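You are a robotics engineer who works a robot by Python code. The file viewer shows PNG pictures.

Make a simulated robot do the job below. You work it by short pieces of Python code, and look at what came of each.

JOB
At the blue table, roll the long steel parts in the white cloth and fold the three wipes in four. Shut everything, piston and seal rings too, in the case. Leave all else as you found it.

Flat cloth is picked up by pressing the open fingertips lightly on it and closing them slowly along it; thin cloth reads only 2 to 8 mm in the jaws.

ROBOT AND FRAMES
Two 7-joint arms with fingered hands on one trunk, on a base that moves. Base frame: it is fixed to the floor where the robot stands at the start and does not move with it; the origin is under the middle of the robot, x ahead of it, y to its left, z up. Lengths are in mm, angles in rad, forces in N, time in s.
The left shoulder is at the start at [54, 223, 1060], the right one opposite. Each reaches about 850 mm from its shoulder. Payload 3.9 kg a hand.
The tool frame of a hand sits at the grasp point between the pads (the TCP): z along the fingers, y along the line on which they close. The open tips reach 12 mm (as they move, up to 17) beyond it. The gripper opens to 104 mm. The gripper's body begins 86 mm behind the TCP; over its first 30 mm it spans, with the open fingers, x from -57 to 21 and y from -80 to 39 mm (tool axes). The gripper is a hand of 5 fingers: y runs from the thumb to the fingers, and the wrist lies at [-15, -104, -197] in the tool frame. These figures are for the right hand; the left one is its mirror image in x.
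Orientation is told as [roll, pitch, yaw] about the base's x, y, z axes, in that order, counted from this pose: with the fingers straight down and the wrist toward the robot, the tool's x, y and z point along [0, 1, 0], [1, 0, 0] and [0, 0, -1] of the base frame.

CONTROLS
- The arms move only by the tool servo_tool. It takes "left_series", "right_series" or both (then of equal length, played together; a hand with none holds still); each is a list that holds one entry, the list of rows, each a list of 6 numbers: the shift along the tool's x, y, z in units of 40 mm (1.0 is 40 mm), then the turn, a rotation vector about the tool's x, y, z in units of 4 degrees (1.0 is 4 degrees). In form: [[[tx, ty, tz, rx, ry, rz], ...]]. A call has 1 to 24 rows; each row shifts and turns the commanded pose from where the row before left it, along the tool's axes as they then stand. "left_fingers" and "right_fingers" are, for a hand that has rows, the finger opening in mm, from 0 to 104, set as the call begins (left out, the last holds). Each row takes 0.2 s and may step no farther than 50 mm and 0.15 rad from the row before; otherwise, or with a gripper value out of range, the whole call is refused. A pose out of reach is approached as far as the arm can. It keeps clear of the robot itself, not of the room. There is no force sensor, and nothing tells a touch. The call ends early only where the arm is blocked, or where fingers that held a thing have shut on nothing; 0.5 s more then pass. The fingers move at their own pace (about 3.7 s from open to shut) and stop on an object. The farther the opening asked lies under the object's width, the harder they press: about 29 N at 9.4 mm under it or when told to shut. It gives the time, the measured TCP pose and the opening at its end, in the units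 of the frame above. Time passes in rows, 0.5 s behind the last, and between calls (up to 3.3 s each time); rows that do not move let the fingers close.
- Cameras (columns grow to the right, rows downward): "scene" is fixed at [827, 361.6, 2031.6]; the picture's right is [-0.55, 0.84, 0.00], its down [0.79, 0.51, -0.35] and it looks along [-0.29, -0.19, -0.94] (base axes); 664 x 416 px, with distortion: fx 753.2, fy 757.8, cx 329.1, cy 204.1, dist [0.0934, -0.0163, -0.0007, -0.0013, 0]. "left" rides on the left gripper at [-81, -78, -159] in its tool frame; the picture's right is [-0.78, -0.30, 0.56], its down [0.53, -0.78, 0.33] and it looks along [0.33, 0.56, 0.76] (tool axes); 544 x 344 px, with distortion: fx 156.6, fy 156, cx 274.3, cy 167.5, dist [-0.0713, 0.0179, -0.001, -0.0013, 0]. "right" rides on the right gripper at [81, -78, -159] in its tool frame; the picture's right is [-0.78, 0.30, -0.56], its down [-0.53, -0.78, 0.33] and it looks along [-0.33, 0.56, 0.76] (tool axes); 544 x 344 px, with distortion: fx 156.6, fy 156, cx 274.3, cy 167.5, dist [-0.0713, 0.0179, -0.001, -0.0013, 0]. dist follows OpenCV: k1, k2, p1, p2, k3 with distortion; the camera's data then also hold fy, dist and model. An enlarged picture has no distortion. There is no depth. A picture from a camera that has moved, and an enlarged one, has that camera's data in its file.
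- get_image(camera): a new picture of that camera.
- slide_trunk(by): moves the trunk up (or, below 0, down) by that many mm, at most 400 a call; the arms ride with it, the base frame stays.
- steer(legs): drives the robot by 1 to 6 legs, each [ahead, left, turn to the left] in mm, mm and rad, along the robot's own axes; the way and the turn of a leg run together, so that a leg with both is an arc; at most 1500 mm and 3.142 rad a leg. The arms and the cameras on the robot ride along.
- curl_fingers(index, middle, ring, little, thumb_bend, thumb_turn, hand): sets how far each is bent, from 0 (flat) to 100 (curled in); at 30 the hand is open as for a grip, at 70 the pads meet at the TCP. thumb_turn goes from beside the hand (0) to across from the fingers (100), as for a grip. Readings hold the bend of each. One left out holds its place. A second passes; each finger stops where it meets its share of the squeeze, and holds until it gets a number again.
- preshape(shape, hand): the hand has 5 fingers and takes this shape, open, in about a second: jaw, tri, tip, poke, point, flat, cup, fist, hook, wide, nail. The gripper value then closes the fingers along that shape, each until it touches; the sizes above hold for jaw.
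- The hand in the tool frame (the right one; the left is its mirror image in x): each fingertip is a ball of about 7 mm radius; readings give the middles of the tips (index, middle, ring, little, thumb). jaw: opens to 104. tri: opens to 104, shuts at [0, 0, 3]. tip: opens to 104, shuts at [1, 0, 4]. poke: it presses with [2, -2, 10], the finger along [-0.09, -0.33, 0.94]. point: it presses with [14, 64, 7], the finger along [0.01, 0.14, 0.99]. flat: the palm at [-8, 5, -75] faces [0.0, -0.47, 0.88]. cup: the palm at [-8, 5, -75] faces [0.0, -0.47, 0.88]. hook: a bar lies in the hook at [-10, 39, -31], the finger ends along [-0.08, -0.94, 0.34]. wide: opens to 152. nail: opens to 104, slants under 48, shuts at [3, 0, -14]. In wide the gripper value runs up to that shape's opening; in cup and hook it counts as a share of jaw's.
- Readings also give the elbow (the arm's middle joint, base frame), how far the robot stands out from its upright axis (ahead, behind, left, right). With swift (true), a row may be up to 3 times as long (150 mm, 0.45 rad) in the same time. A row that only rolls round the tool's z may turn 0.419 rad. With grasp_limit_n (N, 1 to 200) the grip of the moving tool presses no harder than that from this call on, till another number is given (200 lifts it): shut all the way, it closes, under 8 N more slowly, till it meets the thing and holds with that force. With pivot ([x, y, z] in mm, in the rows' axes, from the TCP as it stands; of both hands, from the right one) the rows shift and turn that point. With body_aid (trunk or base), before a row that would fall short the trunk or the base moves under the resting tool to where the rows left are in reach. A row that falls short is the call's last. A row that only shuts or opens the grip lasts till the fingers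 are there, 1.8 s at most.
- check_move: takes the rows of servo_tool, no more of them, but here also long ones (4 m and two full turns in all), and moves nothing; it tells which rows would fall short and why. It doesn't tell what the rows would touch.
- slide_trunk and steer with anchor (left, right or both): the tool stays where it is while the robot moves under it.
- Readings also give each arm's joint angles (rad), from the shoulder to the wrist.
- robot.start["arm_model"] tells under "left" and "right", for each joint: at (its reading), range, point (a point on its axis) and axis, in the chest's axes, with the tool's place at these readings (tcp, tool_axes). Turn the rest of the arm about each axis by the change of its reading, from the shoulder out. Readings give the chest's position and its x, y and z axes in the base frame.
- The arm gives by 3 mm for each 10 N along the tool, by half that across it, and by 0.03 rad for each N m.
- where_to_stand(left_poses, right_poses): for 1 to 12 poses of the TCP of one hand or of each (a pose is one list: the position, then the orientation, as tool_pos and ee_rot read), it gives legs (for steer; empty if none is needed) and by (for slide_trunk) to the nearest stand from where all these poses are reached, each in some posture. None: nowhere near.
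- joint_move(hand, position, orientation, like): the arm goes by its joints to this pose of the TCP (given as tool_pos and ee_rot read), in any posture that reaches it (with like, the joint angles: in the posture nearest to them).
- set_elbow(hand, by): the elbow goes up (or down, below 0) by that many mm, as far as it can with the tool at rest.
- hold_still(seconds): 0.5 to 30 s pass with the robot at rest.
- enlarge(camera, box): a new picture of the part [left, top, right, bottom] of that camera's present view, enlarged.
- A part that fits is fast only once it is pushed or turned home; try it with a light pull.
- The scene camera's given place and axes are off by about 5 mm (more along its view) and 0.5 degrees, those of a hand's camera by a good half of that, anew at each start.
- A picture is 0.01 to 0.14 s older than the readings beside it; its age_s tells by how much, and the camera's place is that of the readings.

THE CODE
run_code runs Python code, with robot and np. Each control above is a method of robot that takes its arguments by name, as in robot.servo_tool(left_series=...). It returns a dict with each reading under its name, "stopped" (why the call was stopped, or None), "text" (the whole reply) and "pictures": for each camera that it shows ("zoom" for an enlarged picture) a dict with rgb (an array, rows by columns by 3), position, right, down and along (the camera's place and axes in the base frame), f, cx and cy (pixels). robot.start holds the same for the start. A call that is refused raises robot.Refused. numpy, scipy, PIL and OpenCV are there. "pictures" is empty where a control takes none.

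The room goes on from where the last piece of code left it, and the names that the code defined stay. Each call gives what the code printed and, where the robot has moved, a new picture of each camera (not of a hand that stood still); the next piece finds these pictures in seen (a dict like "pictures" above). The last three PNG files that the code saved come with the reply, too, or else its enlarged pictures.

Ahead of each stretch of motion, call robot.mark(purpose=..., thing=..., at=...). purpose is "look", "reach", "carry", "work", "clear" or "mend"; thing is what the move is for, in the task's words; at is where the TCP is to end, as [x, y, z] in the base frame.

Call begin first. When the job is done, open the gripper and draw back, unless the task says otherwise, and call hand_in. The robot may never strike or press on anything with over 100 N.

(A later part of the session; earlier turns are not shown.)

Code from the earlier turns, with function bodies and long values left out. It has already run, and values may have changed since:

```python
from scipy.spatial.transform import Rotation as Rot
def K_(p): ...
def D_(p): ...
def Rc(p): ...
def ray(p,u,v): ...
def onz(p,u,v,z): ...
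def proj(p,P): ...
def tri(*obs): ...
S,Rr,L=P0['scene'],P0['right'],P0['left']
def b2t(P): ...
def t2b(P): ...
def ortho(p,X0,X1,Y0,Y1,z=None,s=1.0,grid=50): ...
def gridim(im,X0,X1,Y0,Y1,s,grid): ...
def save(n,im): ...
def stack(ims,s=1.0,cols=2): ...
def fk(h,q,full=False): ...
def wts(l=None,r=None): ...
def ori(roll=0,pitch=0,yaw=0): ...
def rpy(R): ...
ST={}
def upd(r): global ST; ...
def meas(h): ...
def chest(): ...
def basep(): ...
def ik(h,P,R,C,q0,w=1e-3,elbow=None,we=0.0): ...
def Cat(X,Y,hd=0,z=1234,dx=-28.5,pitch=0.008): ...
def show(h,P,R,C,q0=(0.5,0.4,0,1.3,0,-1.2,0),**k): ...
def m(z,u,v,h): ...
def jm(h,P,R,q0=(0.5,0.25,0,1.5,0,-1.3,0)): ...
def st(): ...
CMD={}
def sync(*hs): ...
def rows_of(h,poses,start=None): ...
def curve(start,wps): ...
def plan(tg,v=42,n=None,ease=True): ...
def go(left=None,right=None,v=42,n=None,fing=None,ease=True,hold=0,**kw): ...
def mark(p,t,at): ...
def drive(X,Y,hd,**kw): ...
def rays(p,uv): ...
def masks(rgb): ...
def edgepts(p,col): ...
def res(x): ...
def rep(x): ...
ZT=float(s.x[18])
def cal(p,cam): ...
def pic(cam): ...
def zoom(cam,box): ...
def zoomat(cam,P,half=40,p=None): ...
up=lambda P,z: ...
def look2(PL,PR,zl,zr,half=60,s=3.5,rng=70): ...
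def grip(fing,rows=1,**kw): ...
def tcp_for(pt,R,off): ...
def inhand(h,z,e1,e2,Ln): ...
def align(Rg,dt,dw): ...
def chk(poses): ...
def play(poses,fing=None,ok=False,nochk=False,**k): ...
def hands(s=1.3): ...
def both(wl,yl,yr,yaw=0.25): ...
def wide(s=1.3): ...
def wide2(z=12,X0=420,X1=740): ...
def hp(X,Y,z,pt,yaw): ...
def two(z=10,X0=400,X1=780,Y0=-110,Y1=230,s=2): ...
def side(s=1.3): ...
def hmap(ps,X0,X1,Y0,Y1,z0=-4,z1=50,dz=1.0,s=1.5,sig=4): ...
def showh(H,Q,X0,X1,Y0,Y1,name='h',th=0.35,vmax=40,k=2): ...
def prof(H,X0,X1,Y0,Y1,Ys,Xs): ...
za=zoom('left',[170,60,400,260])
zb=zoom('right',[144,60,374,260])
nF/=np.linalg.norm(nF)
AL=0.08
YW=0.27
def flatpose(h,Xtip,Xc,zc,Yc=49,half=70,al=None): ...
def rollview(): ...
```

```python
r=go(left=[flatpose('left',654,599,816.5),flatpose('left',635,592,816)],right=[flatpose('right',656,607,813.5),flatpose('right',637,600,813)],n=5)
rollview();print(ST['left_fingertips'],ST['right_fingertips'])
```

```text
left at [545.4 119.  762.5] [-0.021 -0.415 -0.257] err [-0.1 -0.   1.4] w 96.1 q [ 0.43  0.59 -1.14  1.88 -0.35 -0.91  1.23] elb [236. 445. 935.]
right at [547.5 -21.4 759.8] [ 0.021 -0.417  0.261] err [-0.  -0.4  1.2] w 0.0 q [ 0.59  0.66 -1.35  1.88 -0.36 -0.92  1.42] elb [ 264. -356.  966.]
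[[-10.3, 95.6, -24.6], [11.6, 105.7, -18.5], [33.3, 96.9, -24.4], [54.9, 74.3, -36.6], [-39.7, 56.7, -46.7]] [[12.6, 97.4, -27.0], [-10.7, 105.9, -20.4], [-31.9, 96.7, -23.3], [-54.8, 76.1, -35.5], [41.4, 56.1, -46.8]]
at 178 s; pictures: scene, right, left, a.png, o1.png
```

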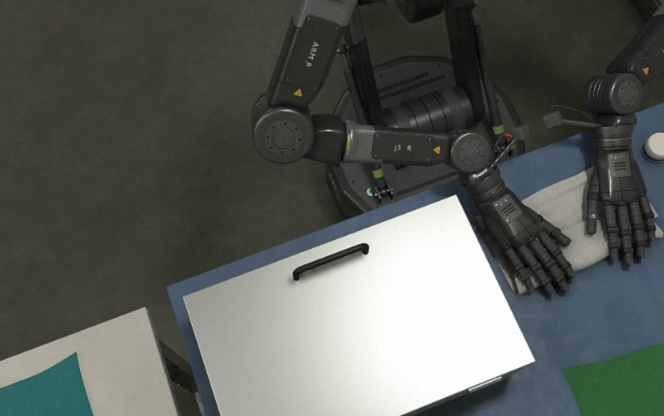

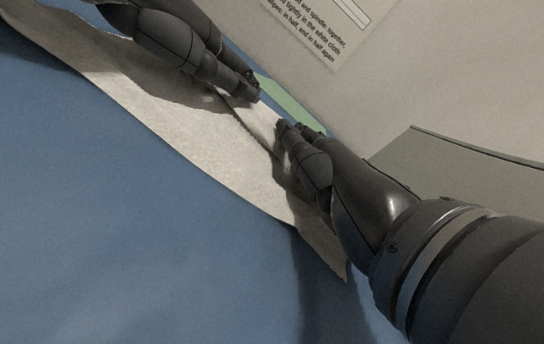

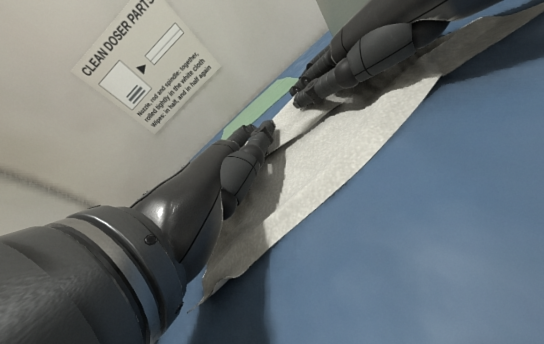

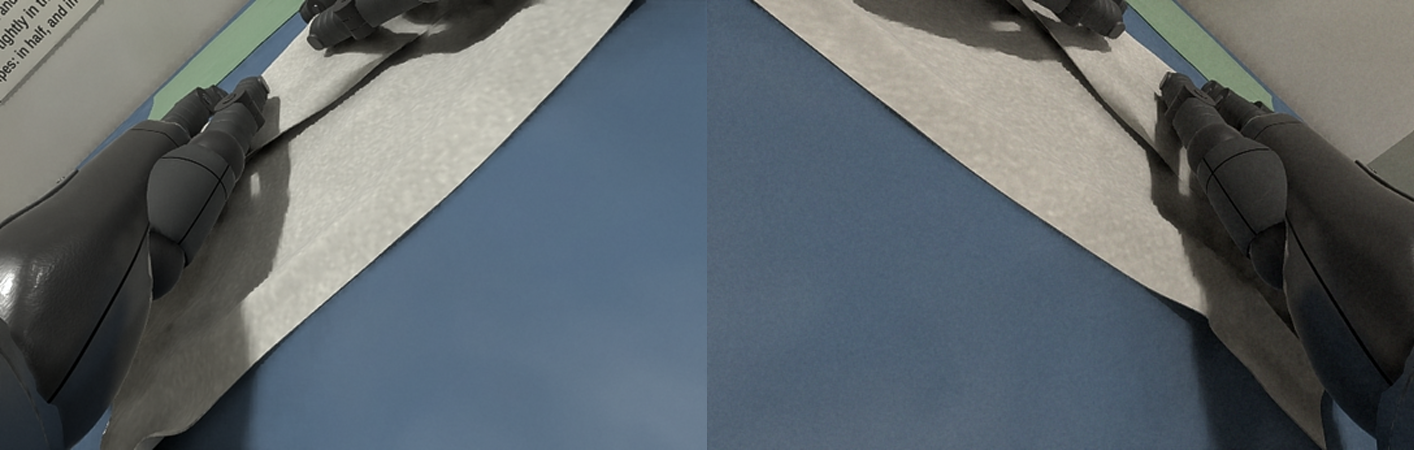

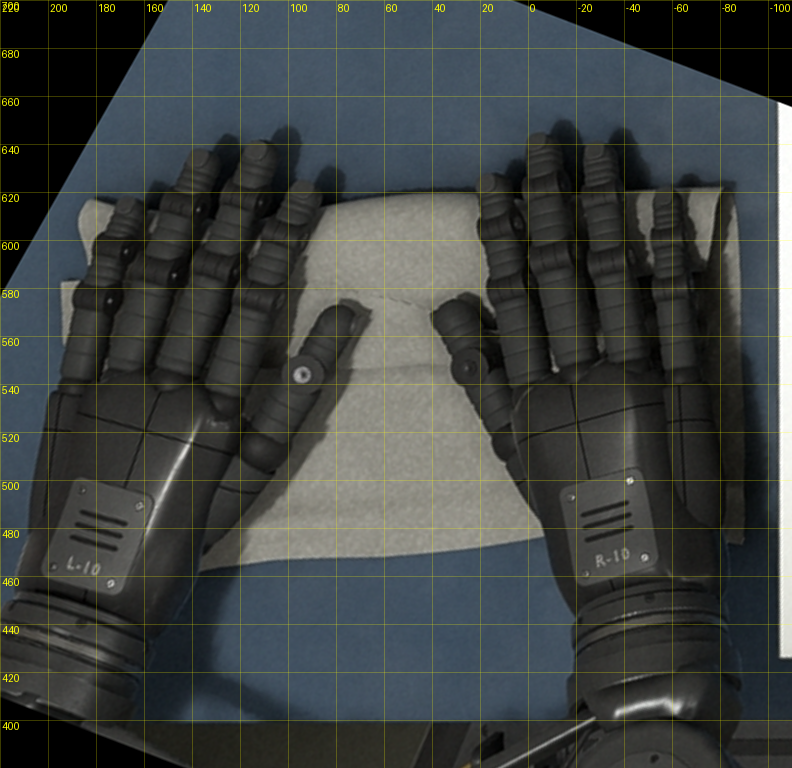

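```python
r=go(left=[flatpose('left',628,589,815),flatpose('left',590,570,815)],right=[flatpose('right',630,597,812),flatpose('right',590,577,812)],n=7)
rollview();print(ST['left_fingertips'],ST['right_fingertips'])
```

```text
left at [499.3 119.1 762.9] [-0.021 -0.415 -0.256] err [-1.2  0.1  0.9] w 0.0 q [ 0.34  0.63 -1.17  2.   -0.45 -0.97  1.26] elb [209. 456. 931.]
right at [499.9 -21.8 760.6] [ 0.021 -0.419  0.259] err [-0.6 -0.8  1.1] w 96.1 q [ 0.51  0.7  -1.38  2.   -0.46 -1.01  1.45] elb [ 241. -366.  961.]
[[-12.3, 96.5, -25.3], [10.8, 105.7, -20.1], [33.3, 98.6, -25.2], [54.9, 74.3, -36.6], [-39.7, 56.7, -46.7]] [[11.9, 95.7, -23.7], [-10.7, 105.9, -20.4], [-31.9, 96.7, -23.3], [-54.8, 76.1, -35.5], [41.4, 56.1, -46.8]]
at 180 s; pictures: scene, right, left, a.png, o1.png
```

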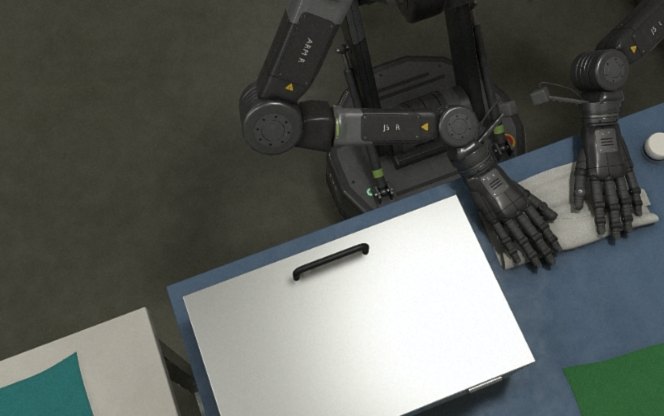

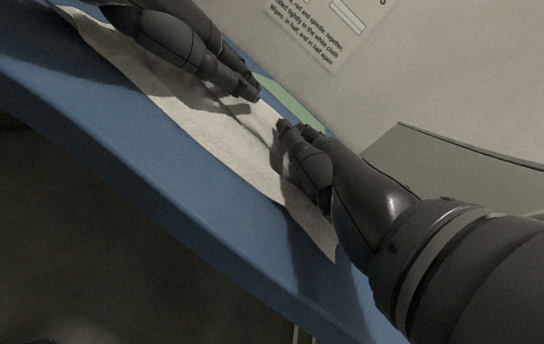

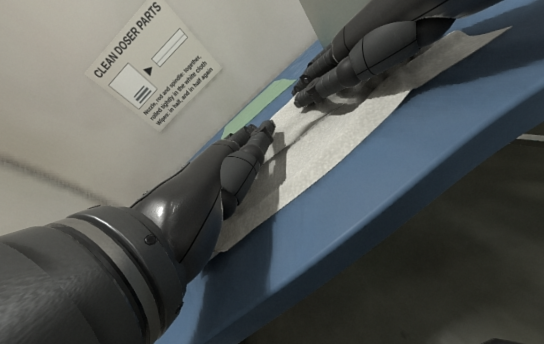

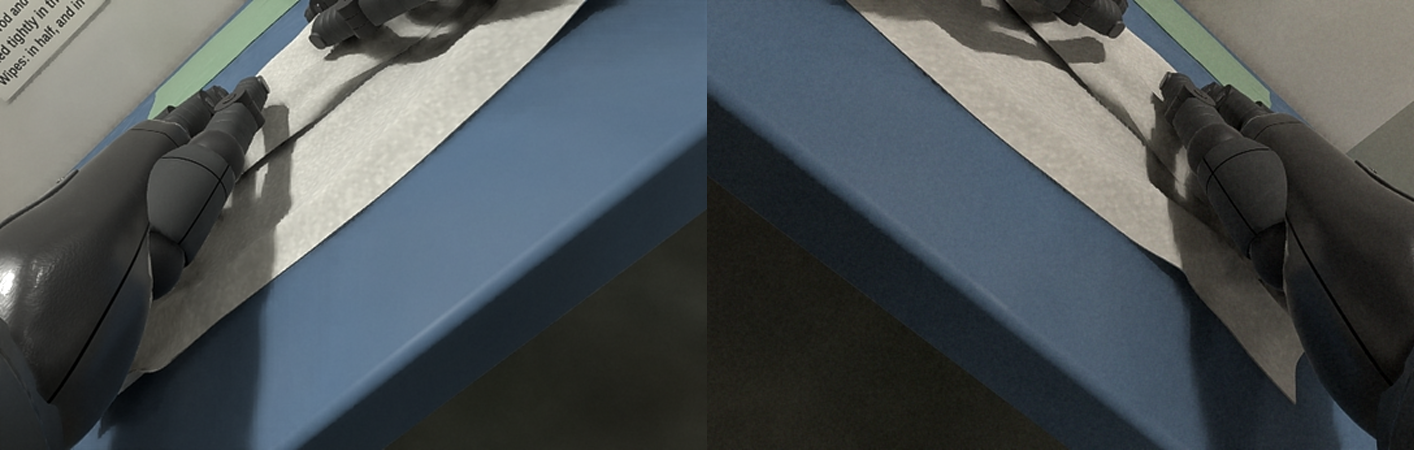

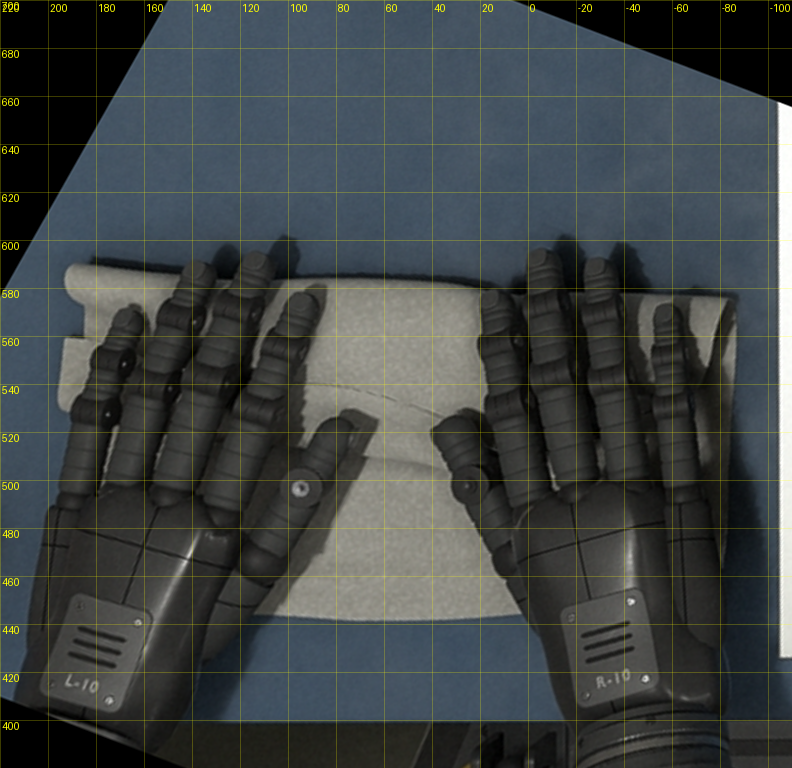

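```python
mark('clear','white cloth roll',[480,160,885])
PLc,RLc=CMD['left'];PRc,RRc=CMD['right']
r=go(left=[(PLc+[0,3,30],RLc),([480,160,885],ori(0,-0.05,-0.25))],right=[(PRc+[0,-1,30],RRc),([480,-32,885],ori(0,-0.05,0.25))],v=35)
r=upd(robot.preshape(shape='jaw',hand='left'));r=upd(robot.preshape(shape='jaw',hand='right'))
zl=zoomat('left',[520,55,812],70);zr=zoomat('right',[520,55,812],70);zs=zoom('scene',[465,135,664,310])
save('a',stack([zl['rgb'],zr['rgb']],1.4,2))
two(z=3,X0=400,X1=640)
save('o2',ortho(zs,400,640,-110,220,z=ZT+10,s=2.6,grid=20))
```

```text
left at [479.7 159.8 885.7] [ 0.    -0.047 -0.252] err [-0.3 -0.2  0.7] w 96.1 q [ 0.67  0.71 -1.    2.32  0.39 -1.52  0.97] elb [282. 478. 990.]
right at [479.4 -32.7 885.4] [-0.002 -0.052  0.256] err [-0.6 -0.7  0.4] w 96.1 q [ 0.87  0.71 -1.23  2.3   0.41 -1.5   1.13] elb [ 315. -368. 1022.]
at 184 s; pictures: scene, right, left, a.png, o1.png, o2.png
```

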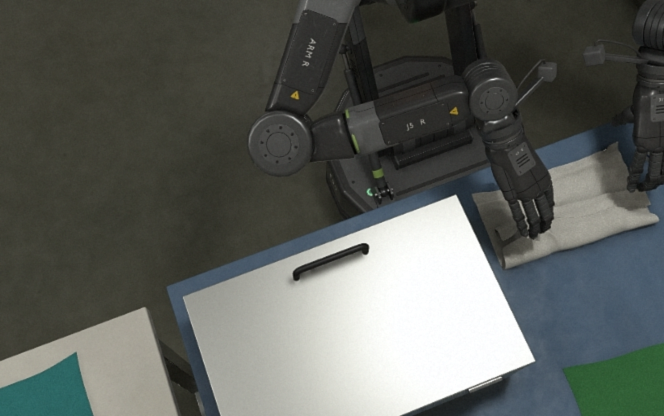

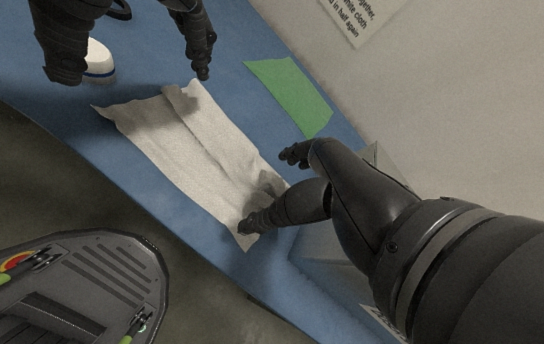

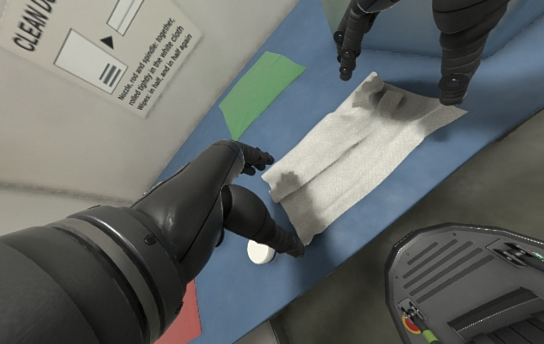

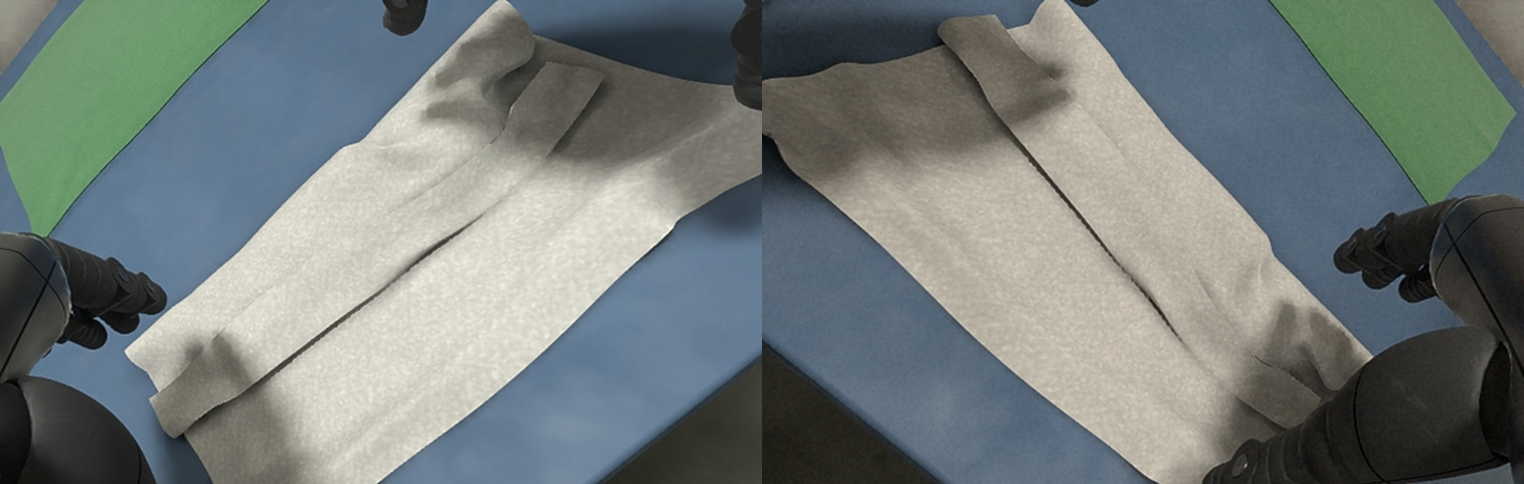

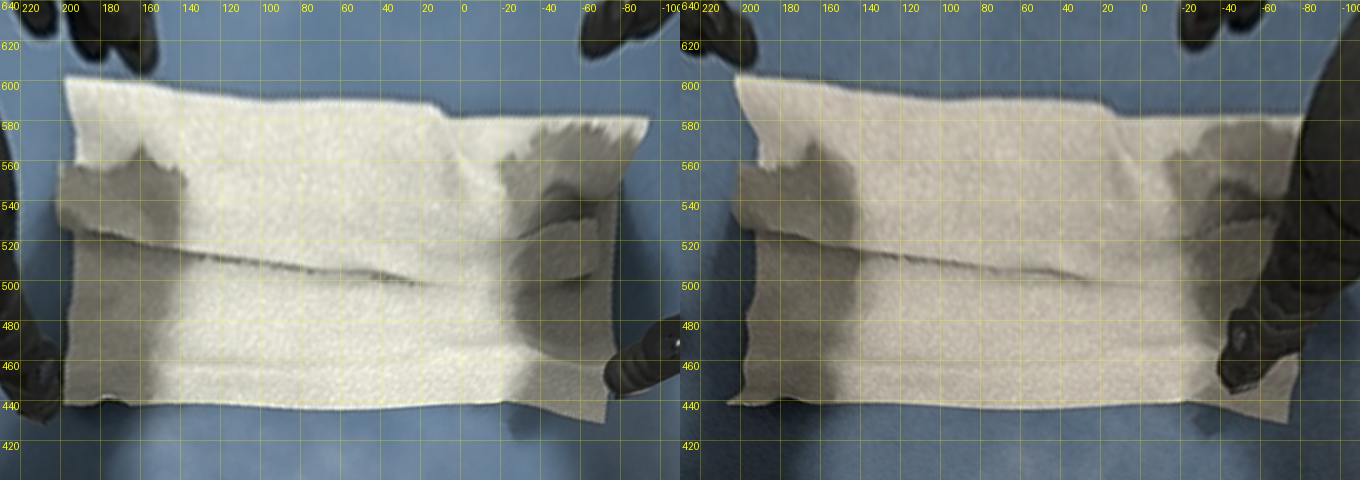

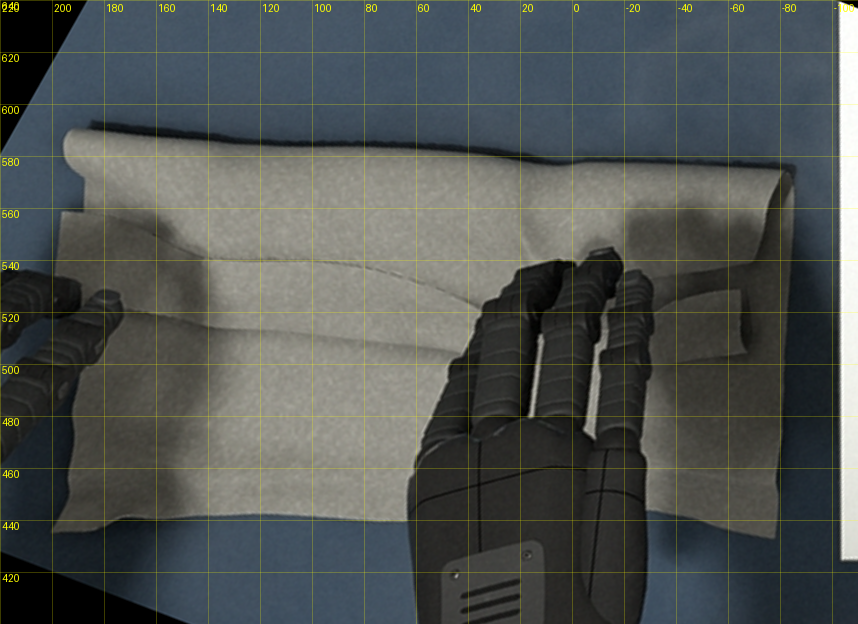

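```python
Sc=cal(S,'scene');Lc=cal(L,'left');Rrc=cal(Rr,'right')
for n,o in dict(nl=((Sc,456.5,195),(Rrc,59.5,165),(Lc,362.5,171)),nr=((Sc,183,297),(Rrc,265.5,124.5),(Lc,366.5,28.5)),fl=((Sc,535,360.5),(Lc,266,169)),hL=((Sc,366,252),(Rrc,170,127),(Lc,349.5,107)),hR=((Sc,296,279),(Rrc,217.5,121),(Lc,351,71))).items():
    X,e=tri(*o);print(n,b2t(X).round(1)+[0,0,2],e)
BOX={'case':([455,-575,790],[730,-137,945]),'handle':([480,-420,940],[505,-285,985]),'wallL':([-900,888,0],[1300,1300,2500]),'wallB':([1108,-2000,0],[1400,1300,2500]),'table':([393,-605,760],[1108,875,800])}
def bdist(p,b):
    lo,hi=np.array(b[0]),np.array(b[1]);return np.linalg.norm(np.maximum(0,np.maximum(lo-p,p-hi)),axis=-1)
def armclear(h,pts,P,R):
    sg=1 if h=='left' else -1;sp=[]
    for a,b,r_ in((pts[1],pts[3],58),(pts[3],pts[3],78),(pts[3],pts[5],48),(pts[5],pts[5],56)):
        sp+=[(a+(b-a)*t,r_) for t in np.linspace(0,1,6)]
    sp+=[(P+R@np.array([sg*15,-71,-153]),42),(P+R@np.array([-sg*81,-78,-159]),28),(P+R@np.array([sg*18,-22,-100]),42)]
    return {k:int(min(bdist(p,b)-r_ for p,r_ in sp)) for k,b in BOX.items()}
def sim(poses,C=None,q0=None,verbose=True):
    out={}
    for h,ps in poses.items():
        q=np.array(ST[h+'_joint angles'] if q0 is None else q0[h],float);worst={};em=0
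        for P,R in ps:
            q,e,pts=ik(h,P,R,C or chest(),q,w=2e-3);em=max(em,e)
            for k,v in armclear(h,pts,np.array(P,float),R).items(): worst[k]=min(worst.get(k,999),v)
        if verbose: print(h,'q',q.round(2),'elb',pts[3].round(),'ikerr',round(em,1),{k:v for k,v in worst.items() if v<90})
        out[h]=q
    return out
YP=1.45
PL=np.array([447,152,0.]);PR=np.array([448,-14,0.]);RL=ori(0,0,-YP);RR=ori(0,0,YP)
p1=plan({'left':[(up(PL,860),ori(0,0,-1.1)),(up(PL,828),RL),(up(PL,810),RL)],'right':[(up(PR,860),ori(0,0,1.1)),(up(PR,828),RR),(up(PR,810),RR)]})
q=sim(p1)
sim({'left':[hp(480,152,870,0.15,-YP),hp(540,152,880,0.3,-YP),hp(590,152,835,0.5,-YP)],'right':[hp(480,-14,870,0.15,YP),hp(540,-14,880,0.3,YP),hp(590,-14,835,0.5,YP)]},q0=q);
```

```text
nl [ 462.8 -142.8  941.5] [0.8, 2.2, 2.5]
nr [ 463.6 -582.5  936.6] [1.2, 3.6, 2.8]
fl [ 728.7 -141.5  930.1] [3.6, 3.6]
hL [ 497.8 -308.3  943.9] [1.6, 2.4, 2.0]
hR [ 497.6 -421.3  945.5] [3.2, 2.7, 2.0]
left q [ 0.77  0.84 -1.17  1.98  1.3  -0.96 -0.52] elb [ 280.  508. 1027.] ikerr 0.0 {'table': 68}
right q [ 0.98  0.79 -1.43  1.96  1.28 -0.85 -0.37] elb [ 318. -389. 1051.] ikerr 0.0 {'case': 8, 'handle': 60, 'table': 68}
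left q [ 1.12  0.3  -1.09  0.77  1.77 -1.55 -0.95] elb [ 404.  356. 1053.] ikerr 0.0 {'table': 73}
right q [ 1.18  0.25 -1.25  0.75  1.89 -1.47 -0.93] elb [ 412. -235. 1065.] ikerr 0.0 {'case': 8, 'handle': 37, 'table': 73}
at 184 s; pictures: none, as the robot has not moved
```

```python
BOX['case']=([460,-585,790],[732,-140,941]);BOX['handle']=([488,-430,940],[508,-300,982])
sync()
mark('reach','white cloth',up(PL,810))
p1=plan({'left':[(up(PL,868),ori(0,0,-1.1)),(up(PL,835),RL)],'right':[(up(PR,868),ori(0,0,1.1)),(up(PR,835),RR)]},n=12)
for z in(826,818,812,809.7): p1['left'].append((up(PL,z),RL));p1['right'].append((up(PR,z),RR))
r=play(p1,fing={'left':34,'right':34},grasp_limit_n=200)
z0,z1=hands()
def tips(h):
    P,R=meas(h);return np.array([P+R@np.array(t) for t in ST[h+'_fingertips']]).round(1)
print(tips('left'),tips('right'))
```

```text
left at [446.9 151.9 811.9] [ 0.003 -0.002 -1.441] err [-0.1 -0.1  2.2] w 35.4 q [ 0.79  0.85 -1.19  1.99  1.29 -0.95 -0.49] elb [ 282.  510. 1030.]
right at [448.  -13.2 812.3] [-0.002  0.002  1.446] err [-0.   0.8  2.6] w 33.2 q [ 1.    0.79 -1.44  1.97  1.28 -0.84 -0.36] elb [ 319. -388. 1056.]
[[443.9 127.7 808. ]
 [460.6 130.1 807.9]
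 [477.1 129.9 811.4]
 [492.9 132.  824.5]
 [443.6 177.4 808.7]] [[445.4  11.9 807.8]
 [461.8   9.7 808.1]
 [478.6   7.6 813.1]
 [493.5   8.5 823.7]
 [445.7 -38.8 810.1]]
at 188 s; pictures: scene, right, left, a.png
```

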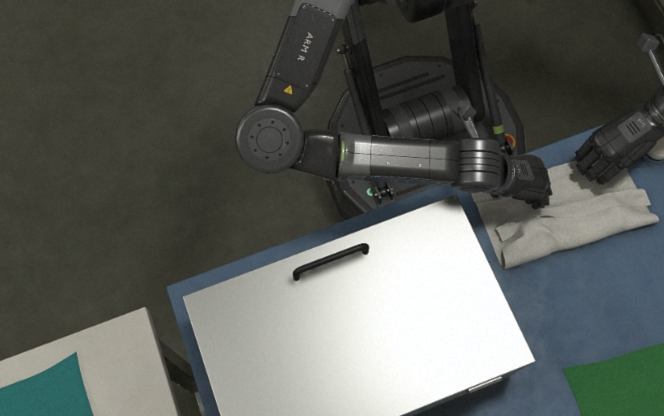

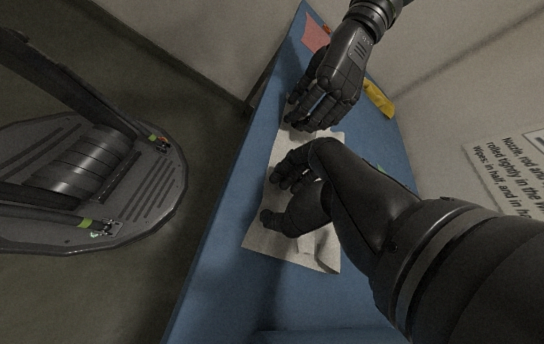

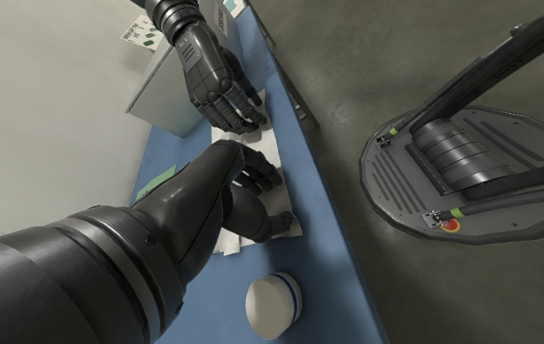

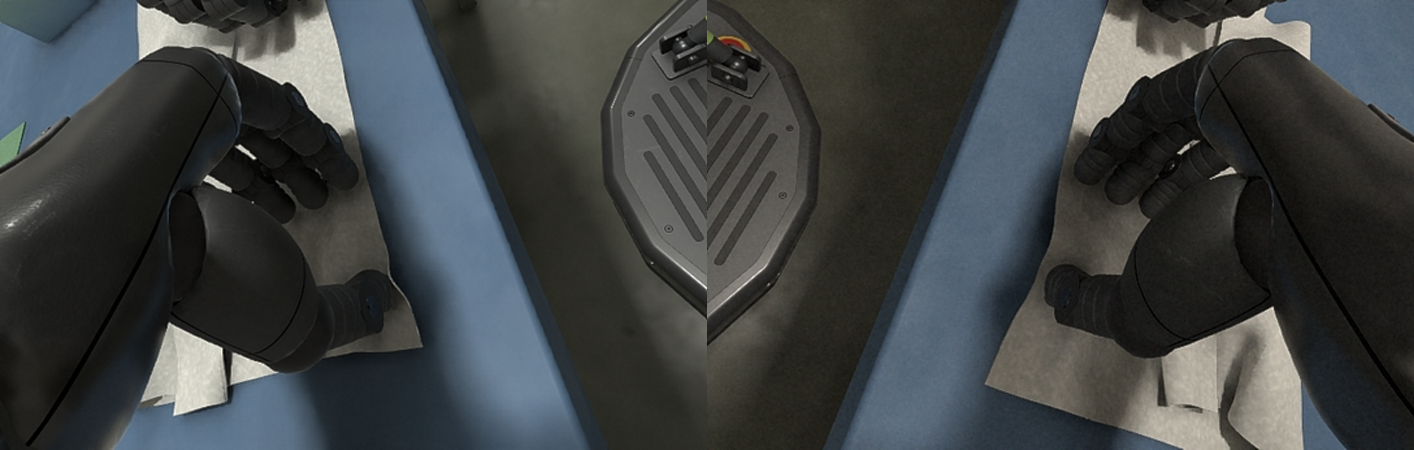

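```python
RL2=ori(0,-0.04,-YP);RR2=ori(0,-0.06,YP)
def gather(tg,w,lim=14,z=None,extra=2):
    "close while the hand follows the thumb, so that the fingers stay put"
    n=max(2,int(round(w/28/0.2)));ps={}
    for h,(P,R,f) in tg.items():
        y=R[:,1].copy();y[2]=0;y/=np.linalg.norm(y)
        ps[h]=[(np.array(P,float)+y*f*w/2*min(1,(i+1.5)/n),R) for i in range(n+extra)]
    return play(ps,fing={h:0 for h in tg},grasp_limit_n=lim)
r=gather({'left':(up(PL,809.7),RL2,1),'right':(up(PR,809.7),RR2,1)},34);print(ST['left_fingertips'],ST['right_fingertips'])
z0,z1=hands()
mark('work','white cloth',CMD['left'][0]+[5,0,22])
r=go(left=[(CMD['left'][0]+[5,0,22],RL2)],right=[(CMD['right'][0]+[5,0,22],RR2)],n=3,ok=True)
z2,z3=hands();save('a',stack([z['rgb'] for z in(z0,z1,z2,z3)],1.3,2))
```

```text
left at [449.  134.5 813.1] [ 0.004 -0.04  -1.451] err [-0.  -0.6  3.4] w 0.0 q [ 0.78  0.81 -1.18  1.97  1.3  -0.93 -0.5 ] elb [ 287.  502. 1023.]
right at [450.1   3.5 813. ] [-0.002 -0.059  1.446] err [0.1 0.6 3.3] w 0.0 q [ 0.99  0.77 -1.45  1.95  1.3  -0.77 -0.38] elb [ 321. -384. 1052.]
[[-5.9, 2.9, 3.6], [11.1, 2.0, 4.5], [26.8, -1.4, -0.5], [42.9, 2.0, -11.8], [0.6, -10.5, 4.8]] [[6.1, 3.8, 5.5], [-10.5, 2.2, 4.1], [-28.3, -0.9, 0.1], [-43.4, 2.4, -11.8], [-1.1, -8.1, 3.2]]
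left at [454.1 135.3 831.8] [ 0.    -0.04  -1.449] err [0.  0.2 0.1] w 0.0 q [ 0.82  0.82 -1.16  1.99  1.32 -0.96 -0.48] elb [ 292.  504. 1030.]
right at [455.3   3.2 831.4] [ 0.002 -0.059  1.444] err [ 0.3  0.3 -0.3] w 0.0 q [ 1.02  0.78 -1.43  1.97  1.33 -0.81 -0.37] elb [ 325. -385. 1060.]
at 191 s; pictures: scene, right, left, a.png
```

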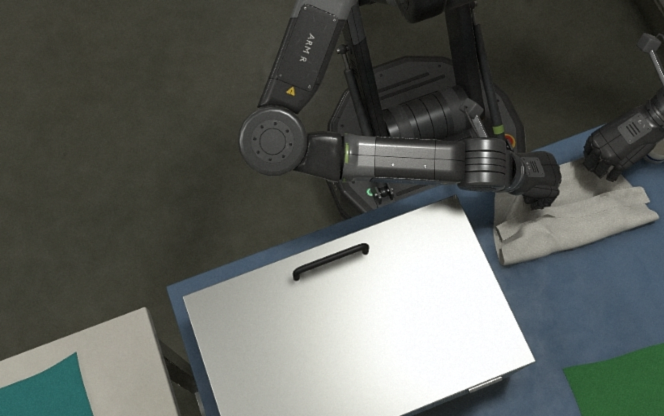

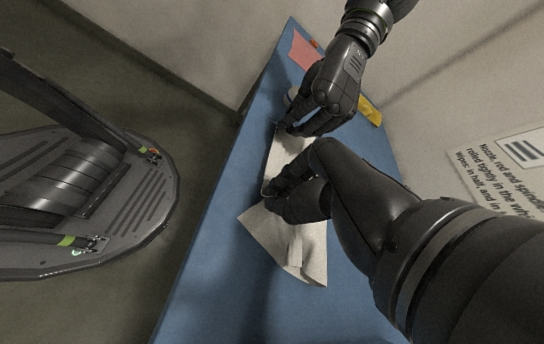

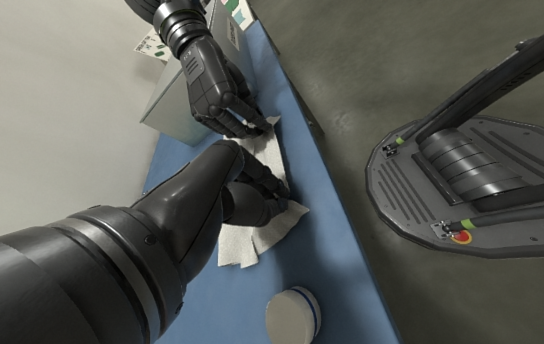

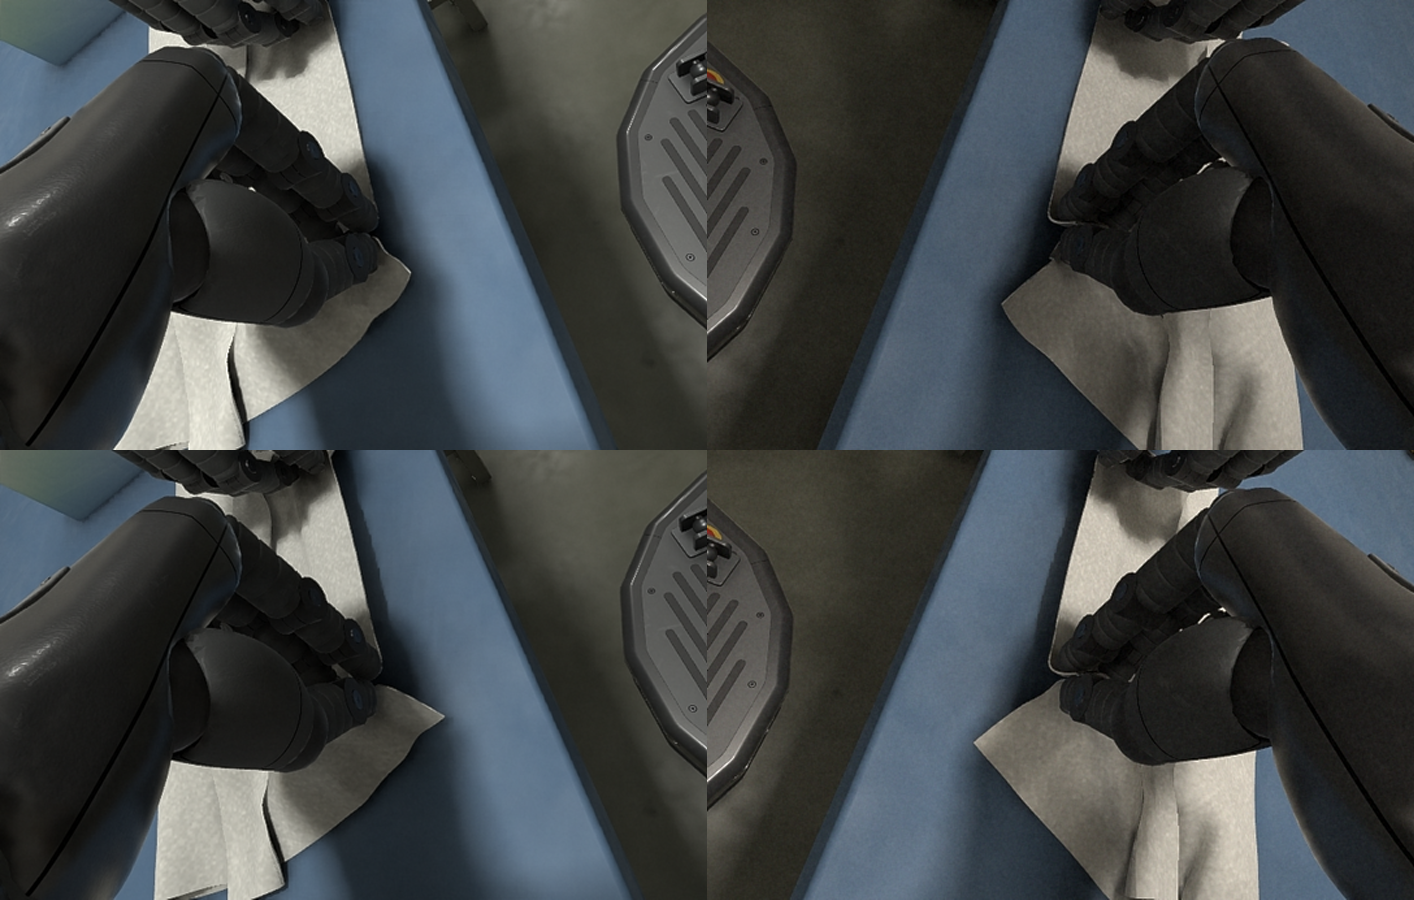

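```python
mark('work','white cloth roll',[588,137,838])
def hq(X,Y,z,pt,R): return ([X,Y,z],Rot.from_euler('y',pt).as_matrix()@R)
W=[(478,863,0.15),(515,885,0.3),(558,872,0.42),(582,850,0.45),(590,840,0.45)]
r=go(left=[hq(X,137,z,pt,RL2) for X,z,pt in W],right=[hq(X,1,z,pt,RR2) for X,z,pt in W],v=18,ok=True)
z0,z1=hands();zs=zoom('scene',[465,135,664,310]);save('o2',ortho(zs,440,660,-110,220,z=ZT+15,s=2.6,grid=20))
```

```text
left at [590.2 137.8 839.5] [-0.447  0.019 -1.442] err [ 0.2  0.8 -0.5] w 0.0 q [ 1.11  0.35 -1.12  0.92  1.8  -1.46 -0.89] elb [ 398.  374. 1050.]
right at [589.8   1.6 839.5] [ 0.45  -0.002  1.43 ] err [-0.2  0.6 -0.5] w 0.0 q [ 1.18  0.32 -1.3   0.9   1.96 -1.34 -0.88] elb [ 407. -255. 1066.]
at 194 s; pictures: scene, right, left, a.png, o2.png
```

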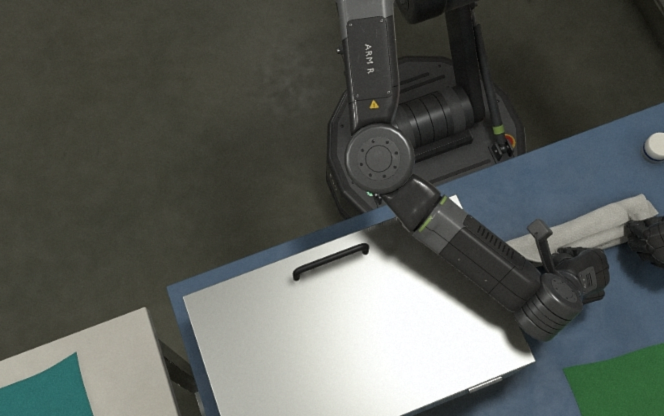

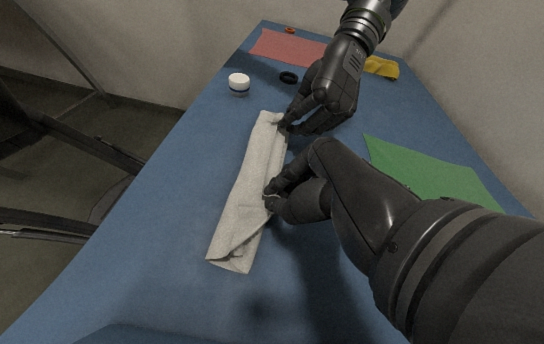

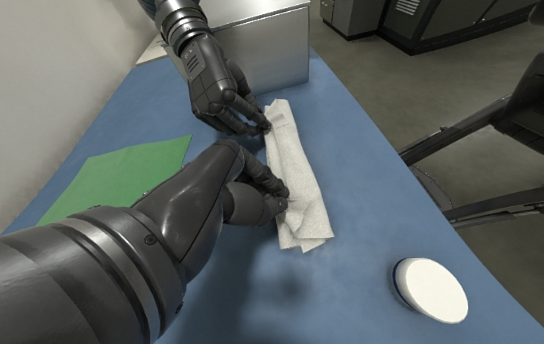

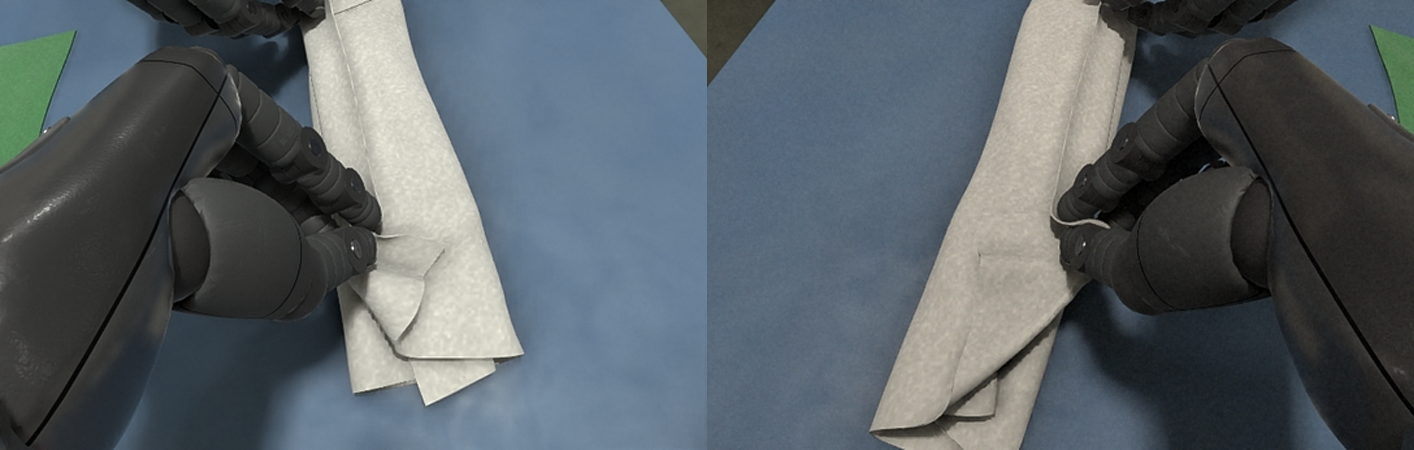

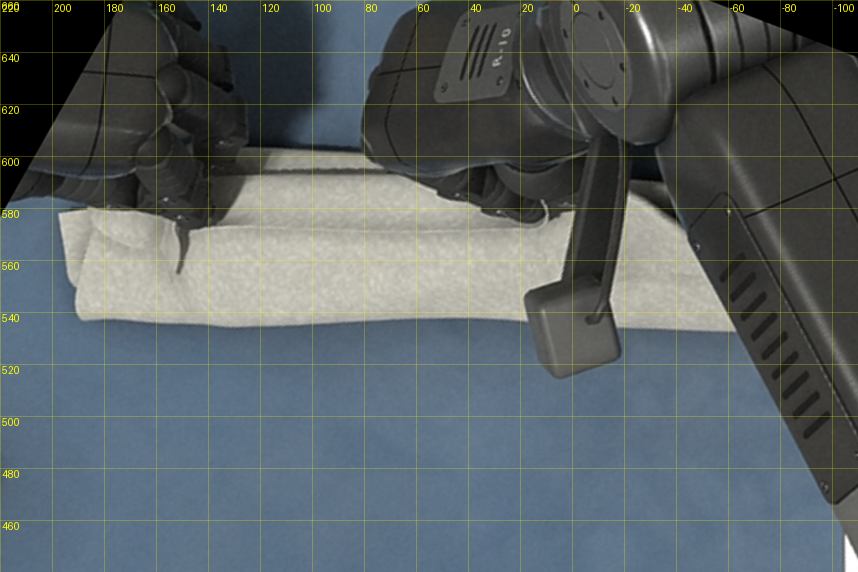

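```python
mark('clear','white cloth roll',[585,160,880])
ps={'left':[hq(592,137+d,z,0.45,RL2) for d,z in((0,837),(3,836),(7,836),(11,836),(15,837),(16,840))],'right':[hq(592,1-d,z,0.45,RR2) for d,z in((0,837),(3,836),(7,836),(11,836),(15,837),(16,840))]}
r=play(ps,fing={'left':30,'right':30},quiet=True)
r=go(left=[hq(594,155,862,0.4,RL2),([585,160,885],ori(0,0,-0.45))],right=[hq(594,-15,862,0.4,RR2),([585,-20,885],ori(0,0,0.45))],v=40)
zl=zoomat('left',[570,55,815],70);zr=zoomat('right',[570,55,815],70);zs=zoom('scene',[465,135,664,310])
save('a',stack([zl['rgb'],zr['rgb']],1.4,2))
two(z=15,X0=480,X1=680)
save('o2',ortho(zs,480,680,-110,220,z=ZT+15,s=2.6,grid=20))
```

```text
left at [585.6 160.3 884.2] [ 0.004 -0.002 -0.448] err [ 0.6  0.3 -0.8] w 30.8 q [ 1.05  0.72 -1.23  1.91  0.76 -1.16  0.72] elb [ 342.  479. 1062.]
right at [586.1 -20.7 884.7] [ 0.002 -0.002  0.444] err [ 1.1 -0.7 -0.3] w 31.3 q [ 1.26  0.66 -1.5   1.88  0.78 -1.08  0.9 ] elb [ 372. -355. 1104.]
at 198 s; pictures: scene, right, left, a.png, o1.png, o2.png
```

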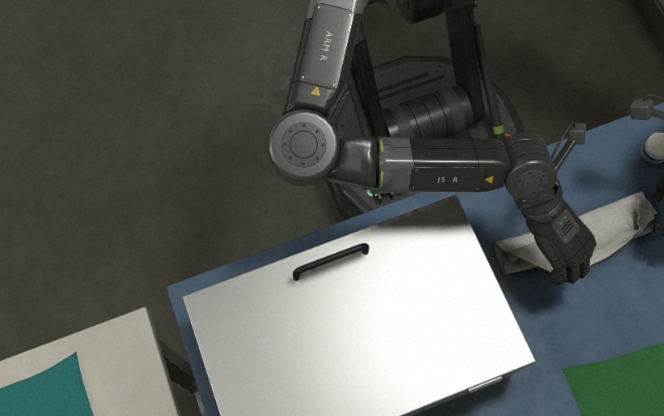

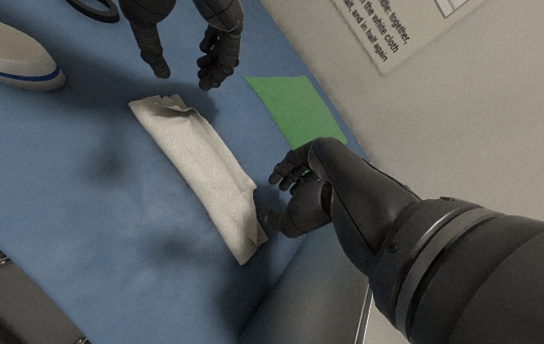

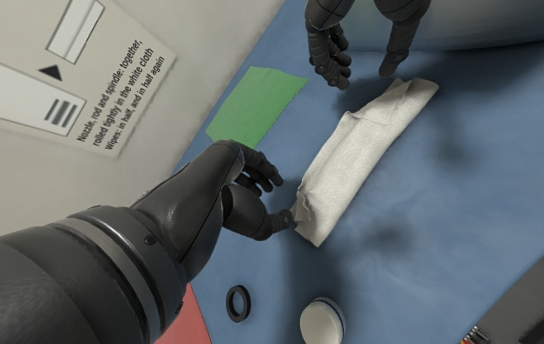

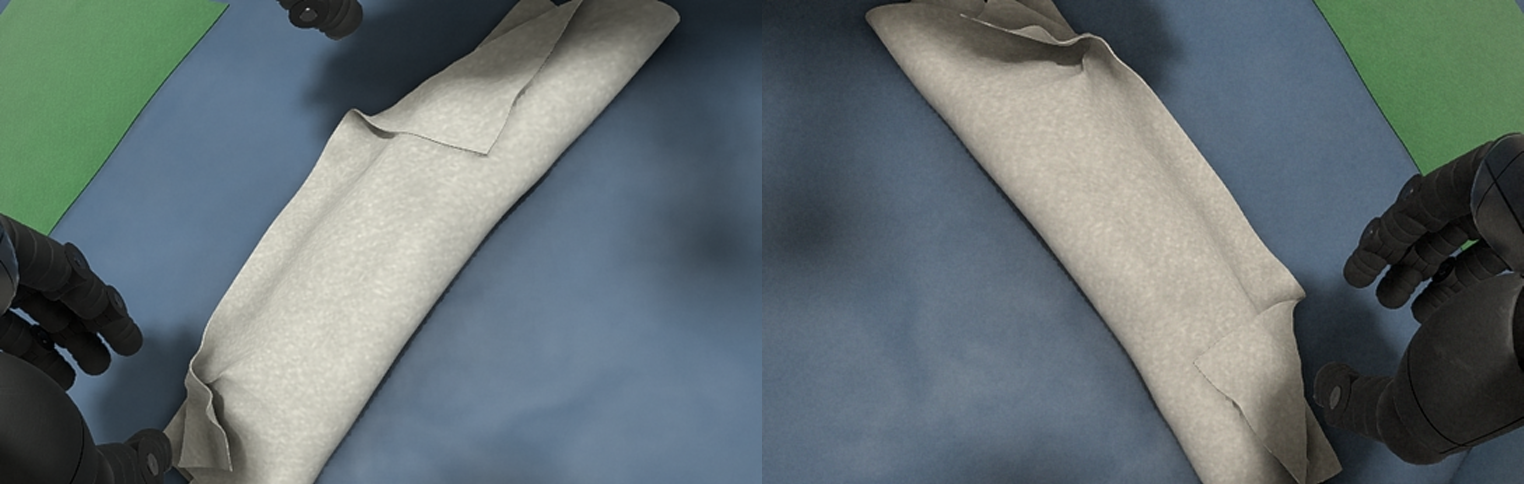

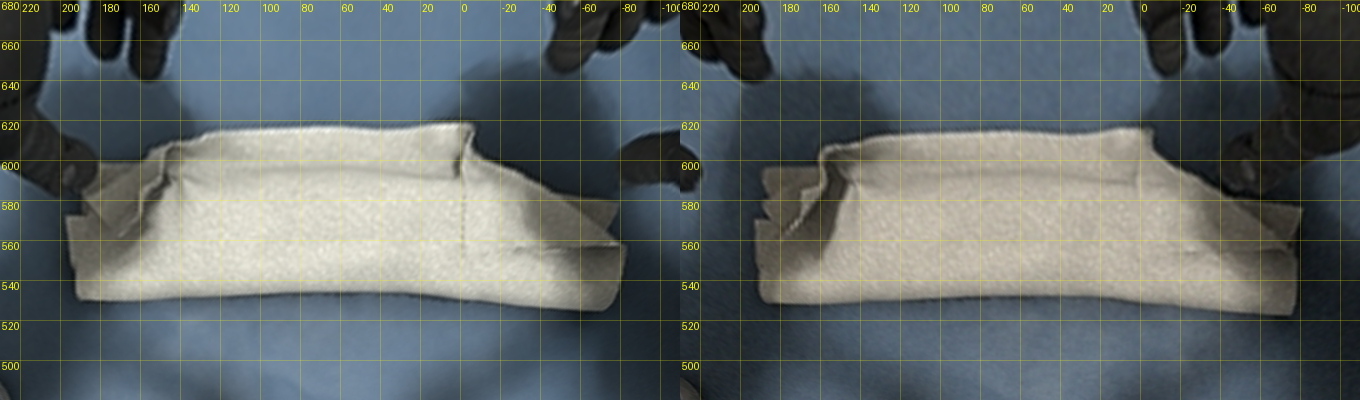

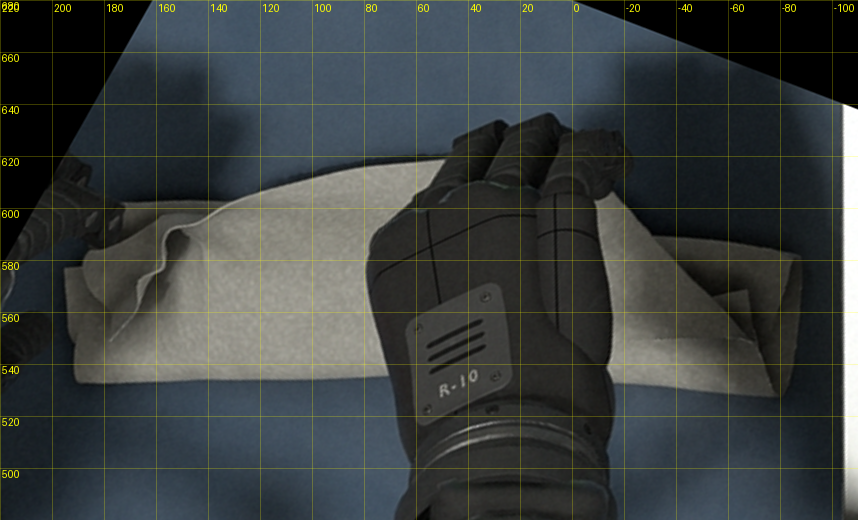

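```python
zl=zoomat('left',[570,-30,815],38);zr=zoomat('right',[570,-30,815],45);zs=zoomat('scene',[570,-30,815],35)
H,Q=hmap([zl,zr,zs],520,630,-90,20,z1=40,s=2,sig=5);prof(H,520,630,-90,20,(5,-10,-25,-40,-55,-70),range(530,625,5))
zl2=zoomat('left',[570,155,815],45);zr2=zoomat('right',[570,155,815],38);zs2=zoomat('scene',[570,140,815],35)
H2,Q2=hmap([zl2,zr2,zs2],520,630,90,200,z1=40,s=2,sig=5);prof(H2,520,630,90,200,(185,170,155,140,120,100),range(530,625,5))
save('a',stack([z['rgb'] for z in(zl,zr,zs,zl2,zr2,zs2)],0.8,3))
```

```text
X   [530, 535, 540, 545, 550, 555, 560, 565, 570, 575, 580, 585, 590, 595, 600, 605, 610, 615, 620]
5 [21, 21, 2, 2, 9, 9, 9, 8, 23, 24, 23, 22, 0, 20, 14, 25, 18, 13, 2]
-10 [28, 2, -3, 23, 21, 5, 1, 16, 2, 37, 23, 6, 6, 15, 12, 13, 15, 17, 24]
-25 [5, 5, 0, 30, 23, 23, 23, 19, 24, 22, 21, 20, 15, 14, 12, 10, 28, 26, 38]
-40 [4, 3, 18, 20, 20, 27, 24, 23, 28, 22, 20, 20, 12, 39, 39, 13, -4, 31, 30]
-55 [5, 16, 18, 18, 19, 4, 3, 25, 28, 29, 29, 6, 6, 14, 15, 31, 40, 13, 24]
-70 [6, 17, 19, 23, 26, 7, 6, -4, 15, 19, 6, 6, 7, 13, 21, 7, 9, 21, 38]
X   [530, 535, 540, 545, 550, 555, 560, 565, 570, 575, 580, 585, 590, 595, 600, 605, 610, 615, 620]
185 [6, 7, 12, 12, 11, 9, -2, 36, 27, 39, 12, 11, 26, 26, 14, -3, -3, -4, 28]
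170 [5, 3, 13, 12, 10, 9, 6, 23, 23, 8, 8, 18, 18, 17, 8, 8, -2, 0, 5]
155 [5, 5, 15, 16, 15, 14, 33, 31, 8, 8, 10, 11, 22, 22, 25, 26, 27, 27, 16]
140 [7, 7, 7, 19, 20, 20, 20, 22, 24, 23, 21, 21, 22, 20, 23, 23, 22, 14, 6]
120 [39, 8, 9, 22, 23, 24, 25, 26, 26, 6, 24, 32, 40, 7, 15, 27, 26, 14, 5]
100 [12, 11, 36, 23, 23, 23, 23, 23, 24, 24, 22, 20, 35, 0, 33, 22, 19, 18, 6]
at 198 s; pictures: a.png
```

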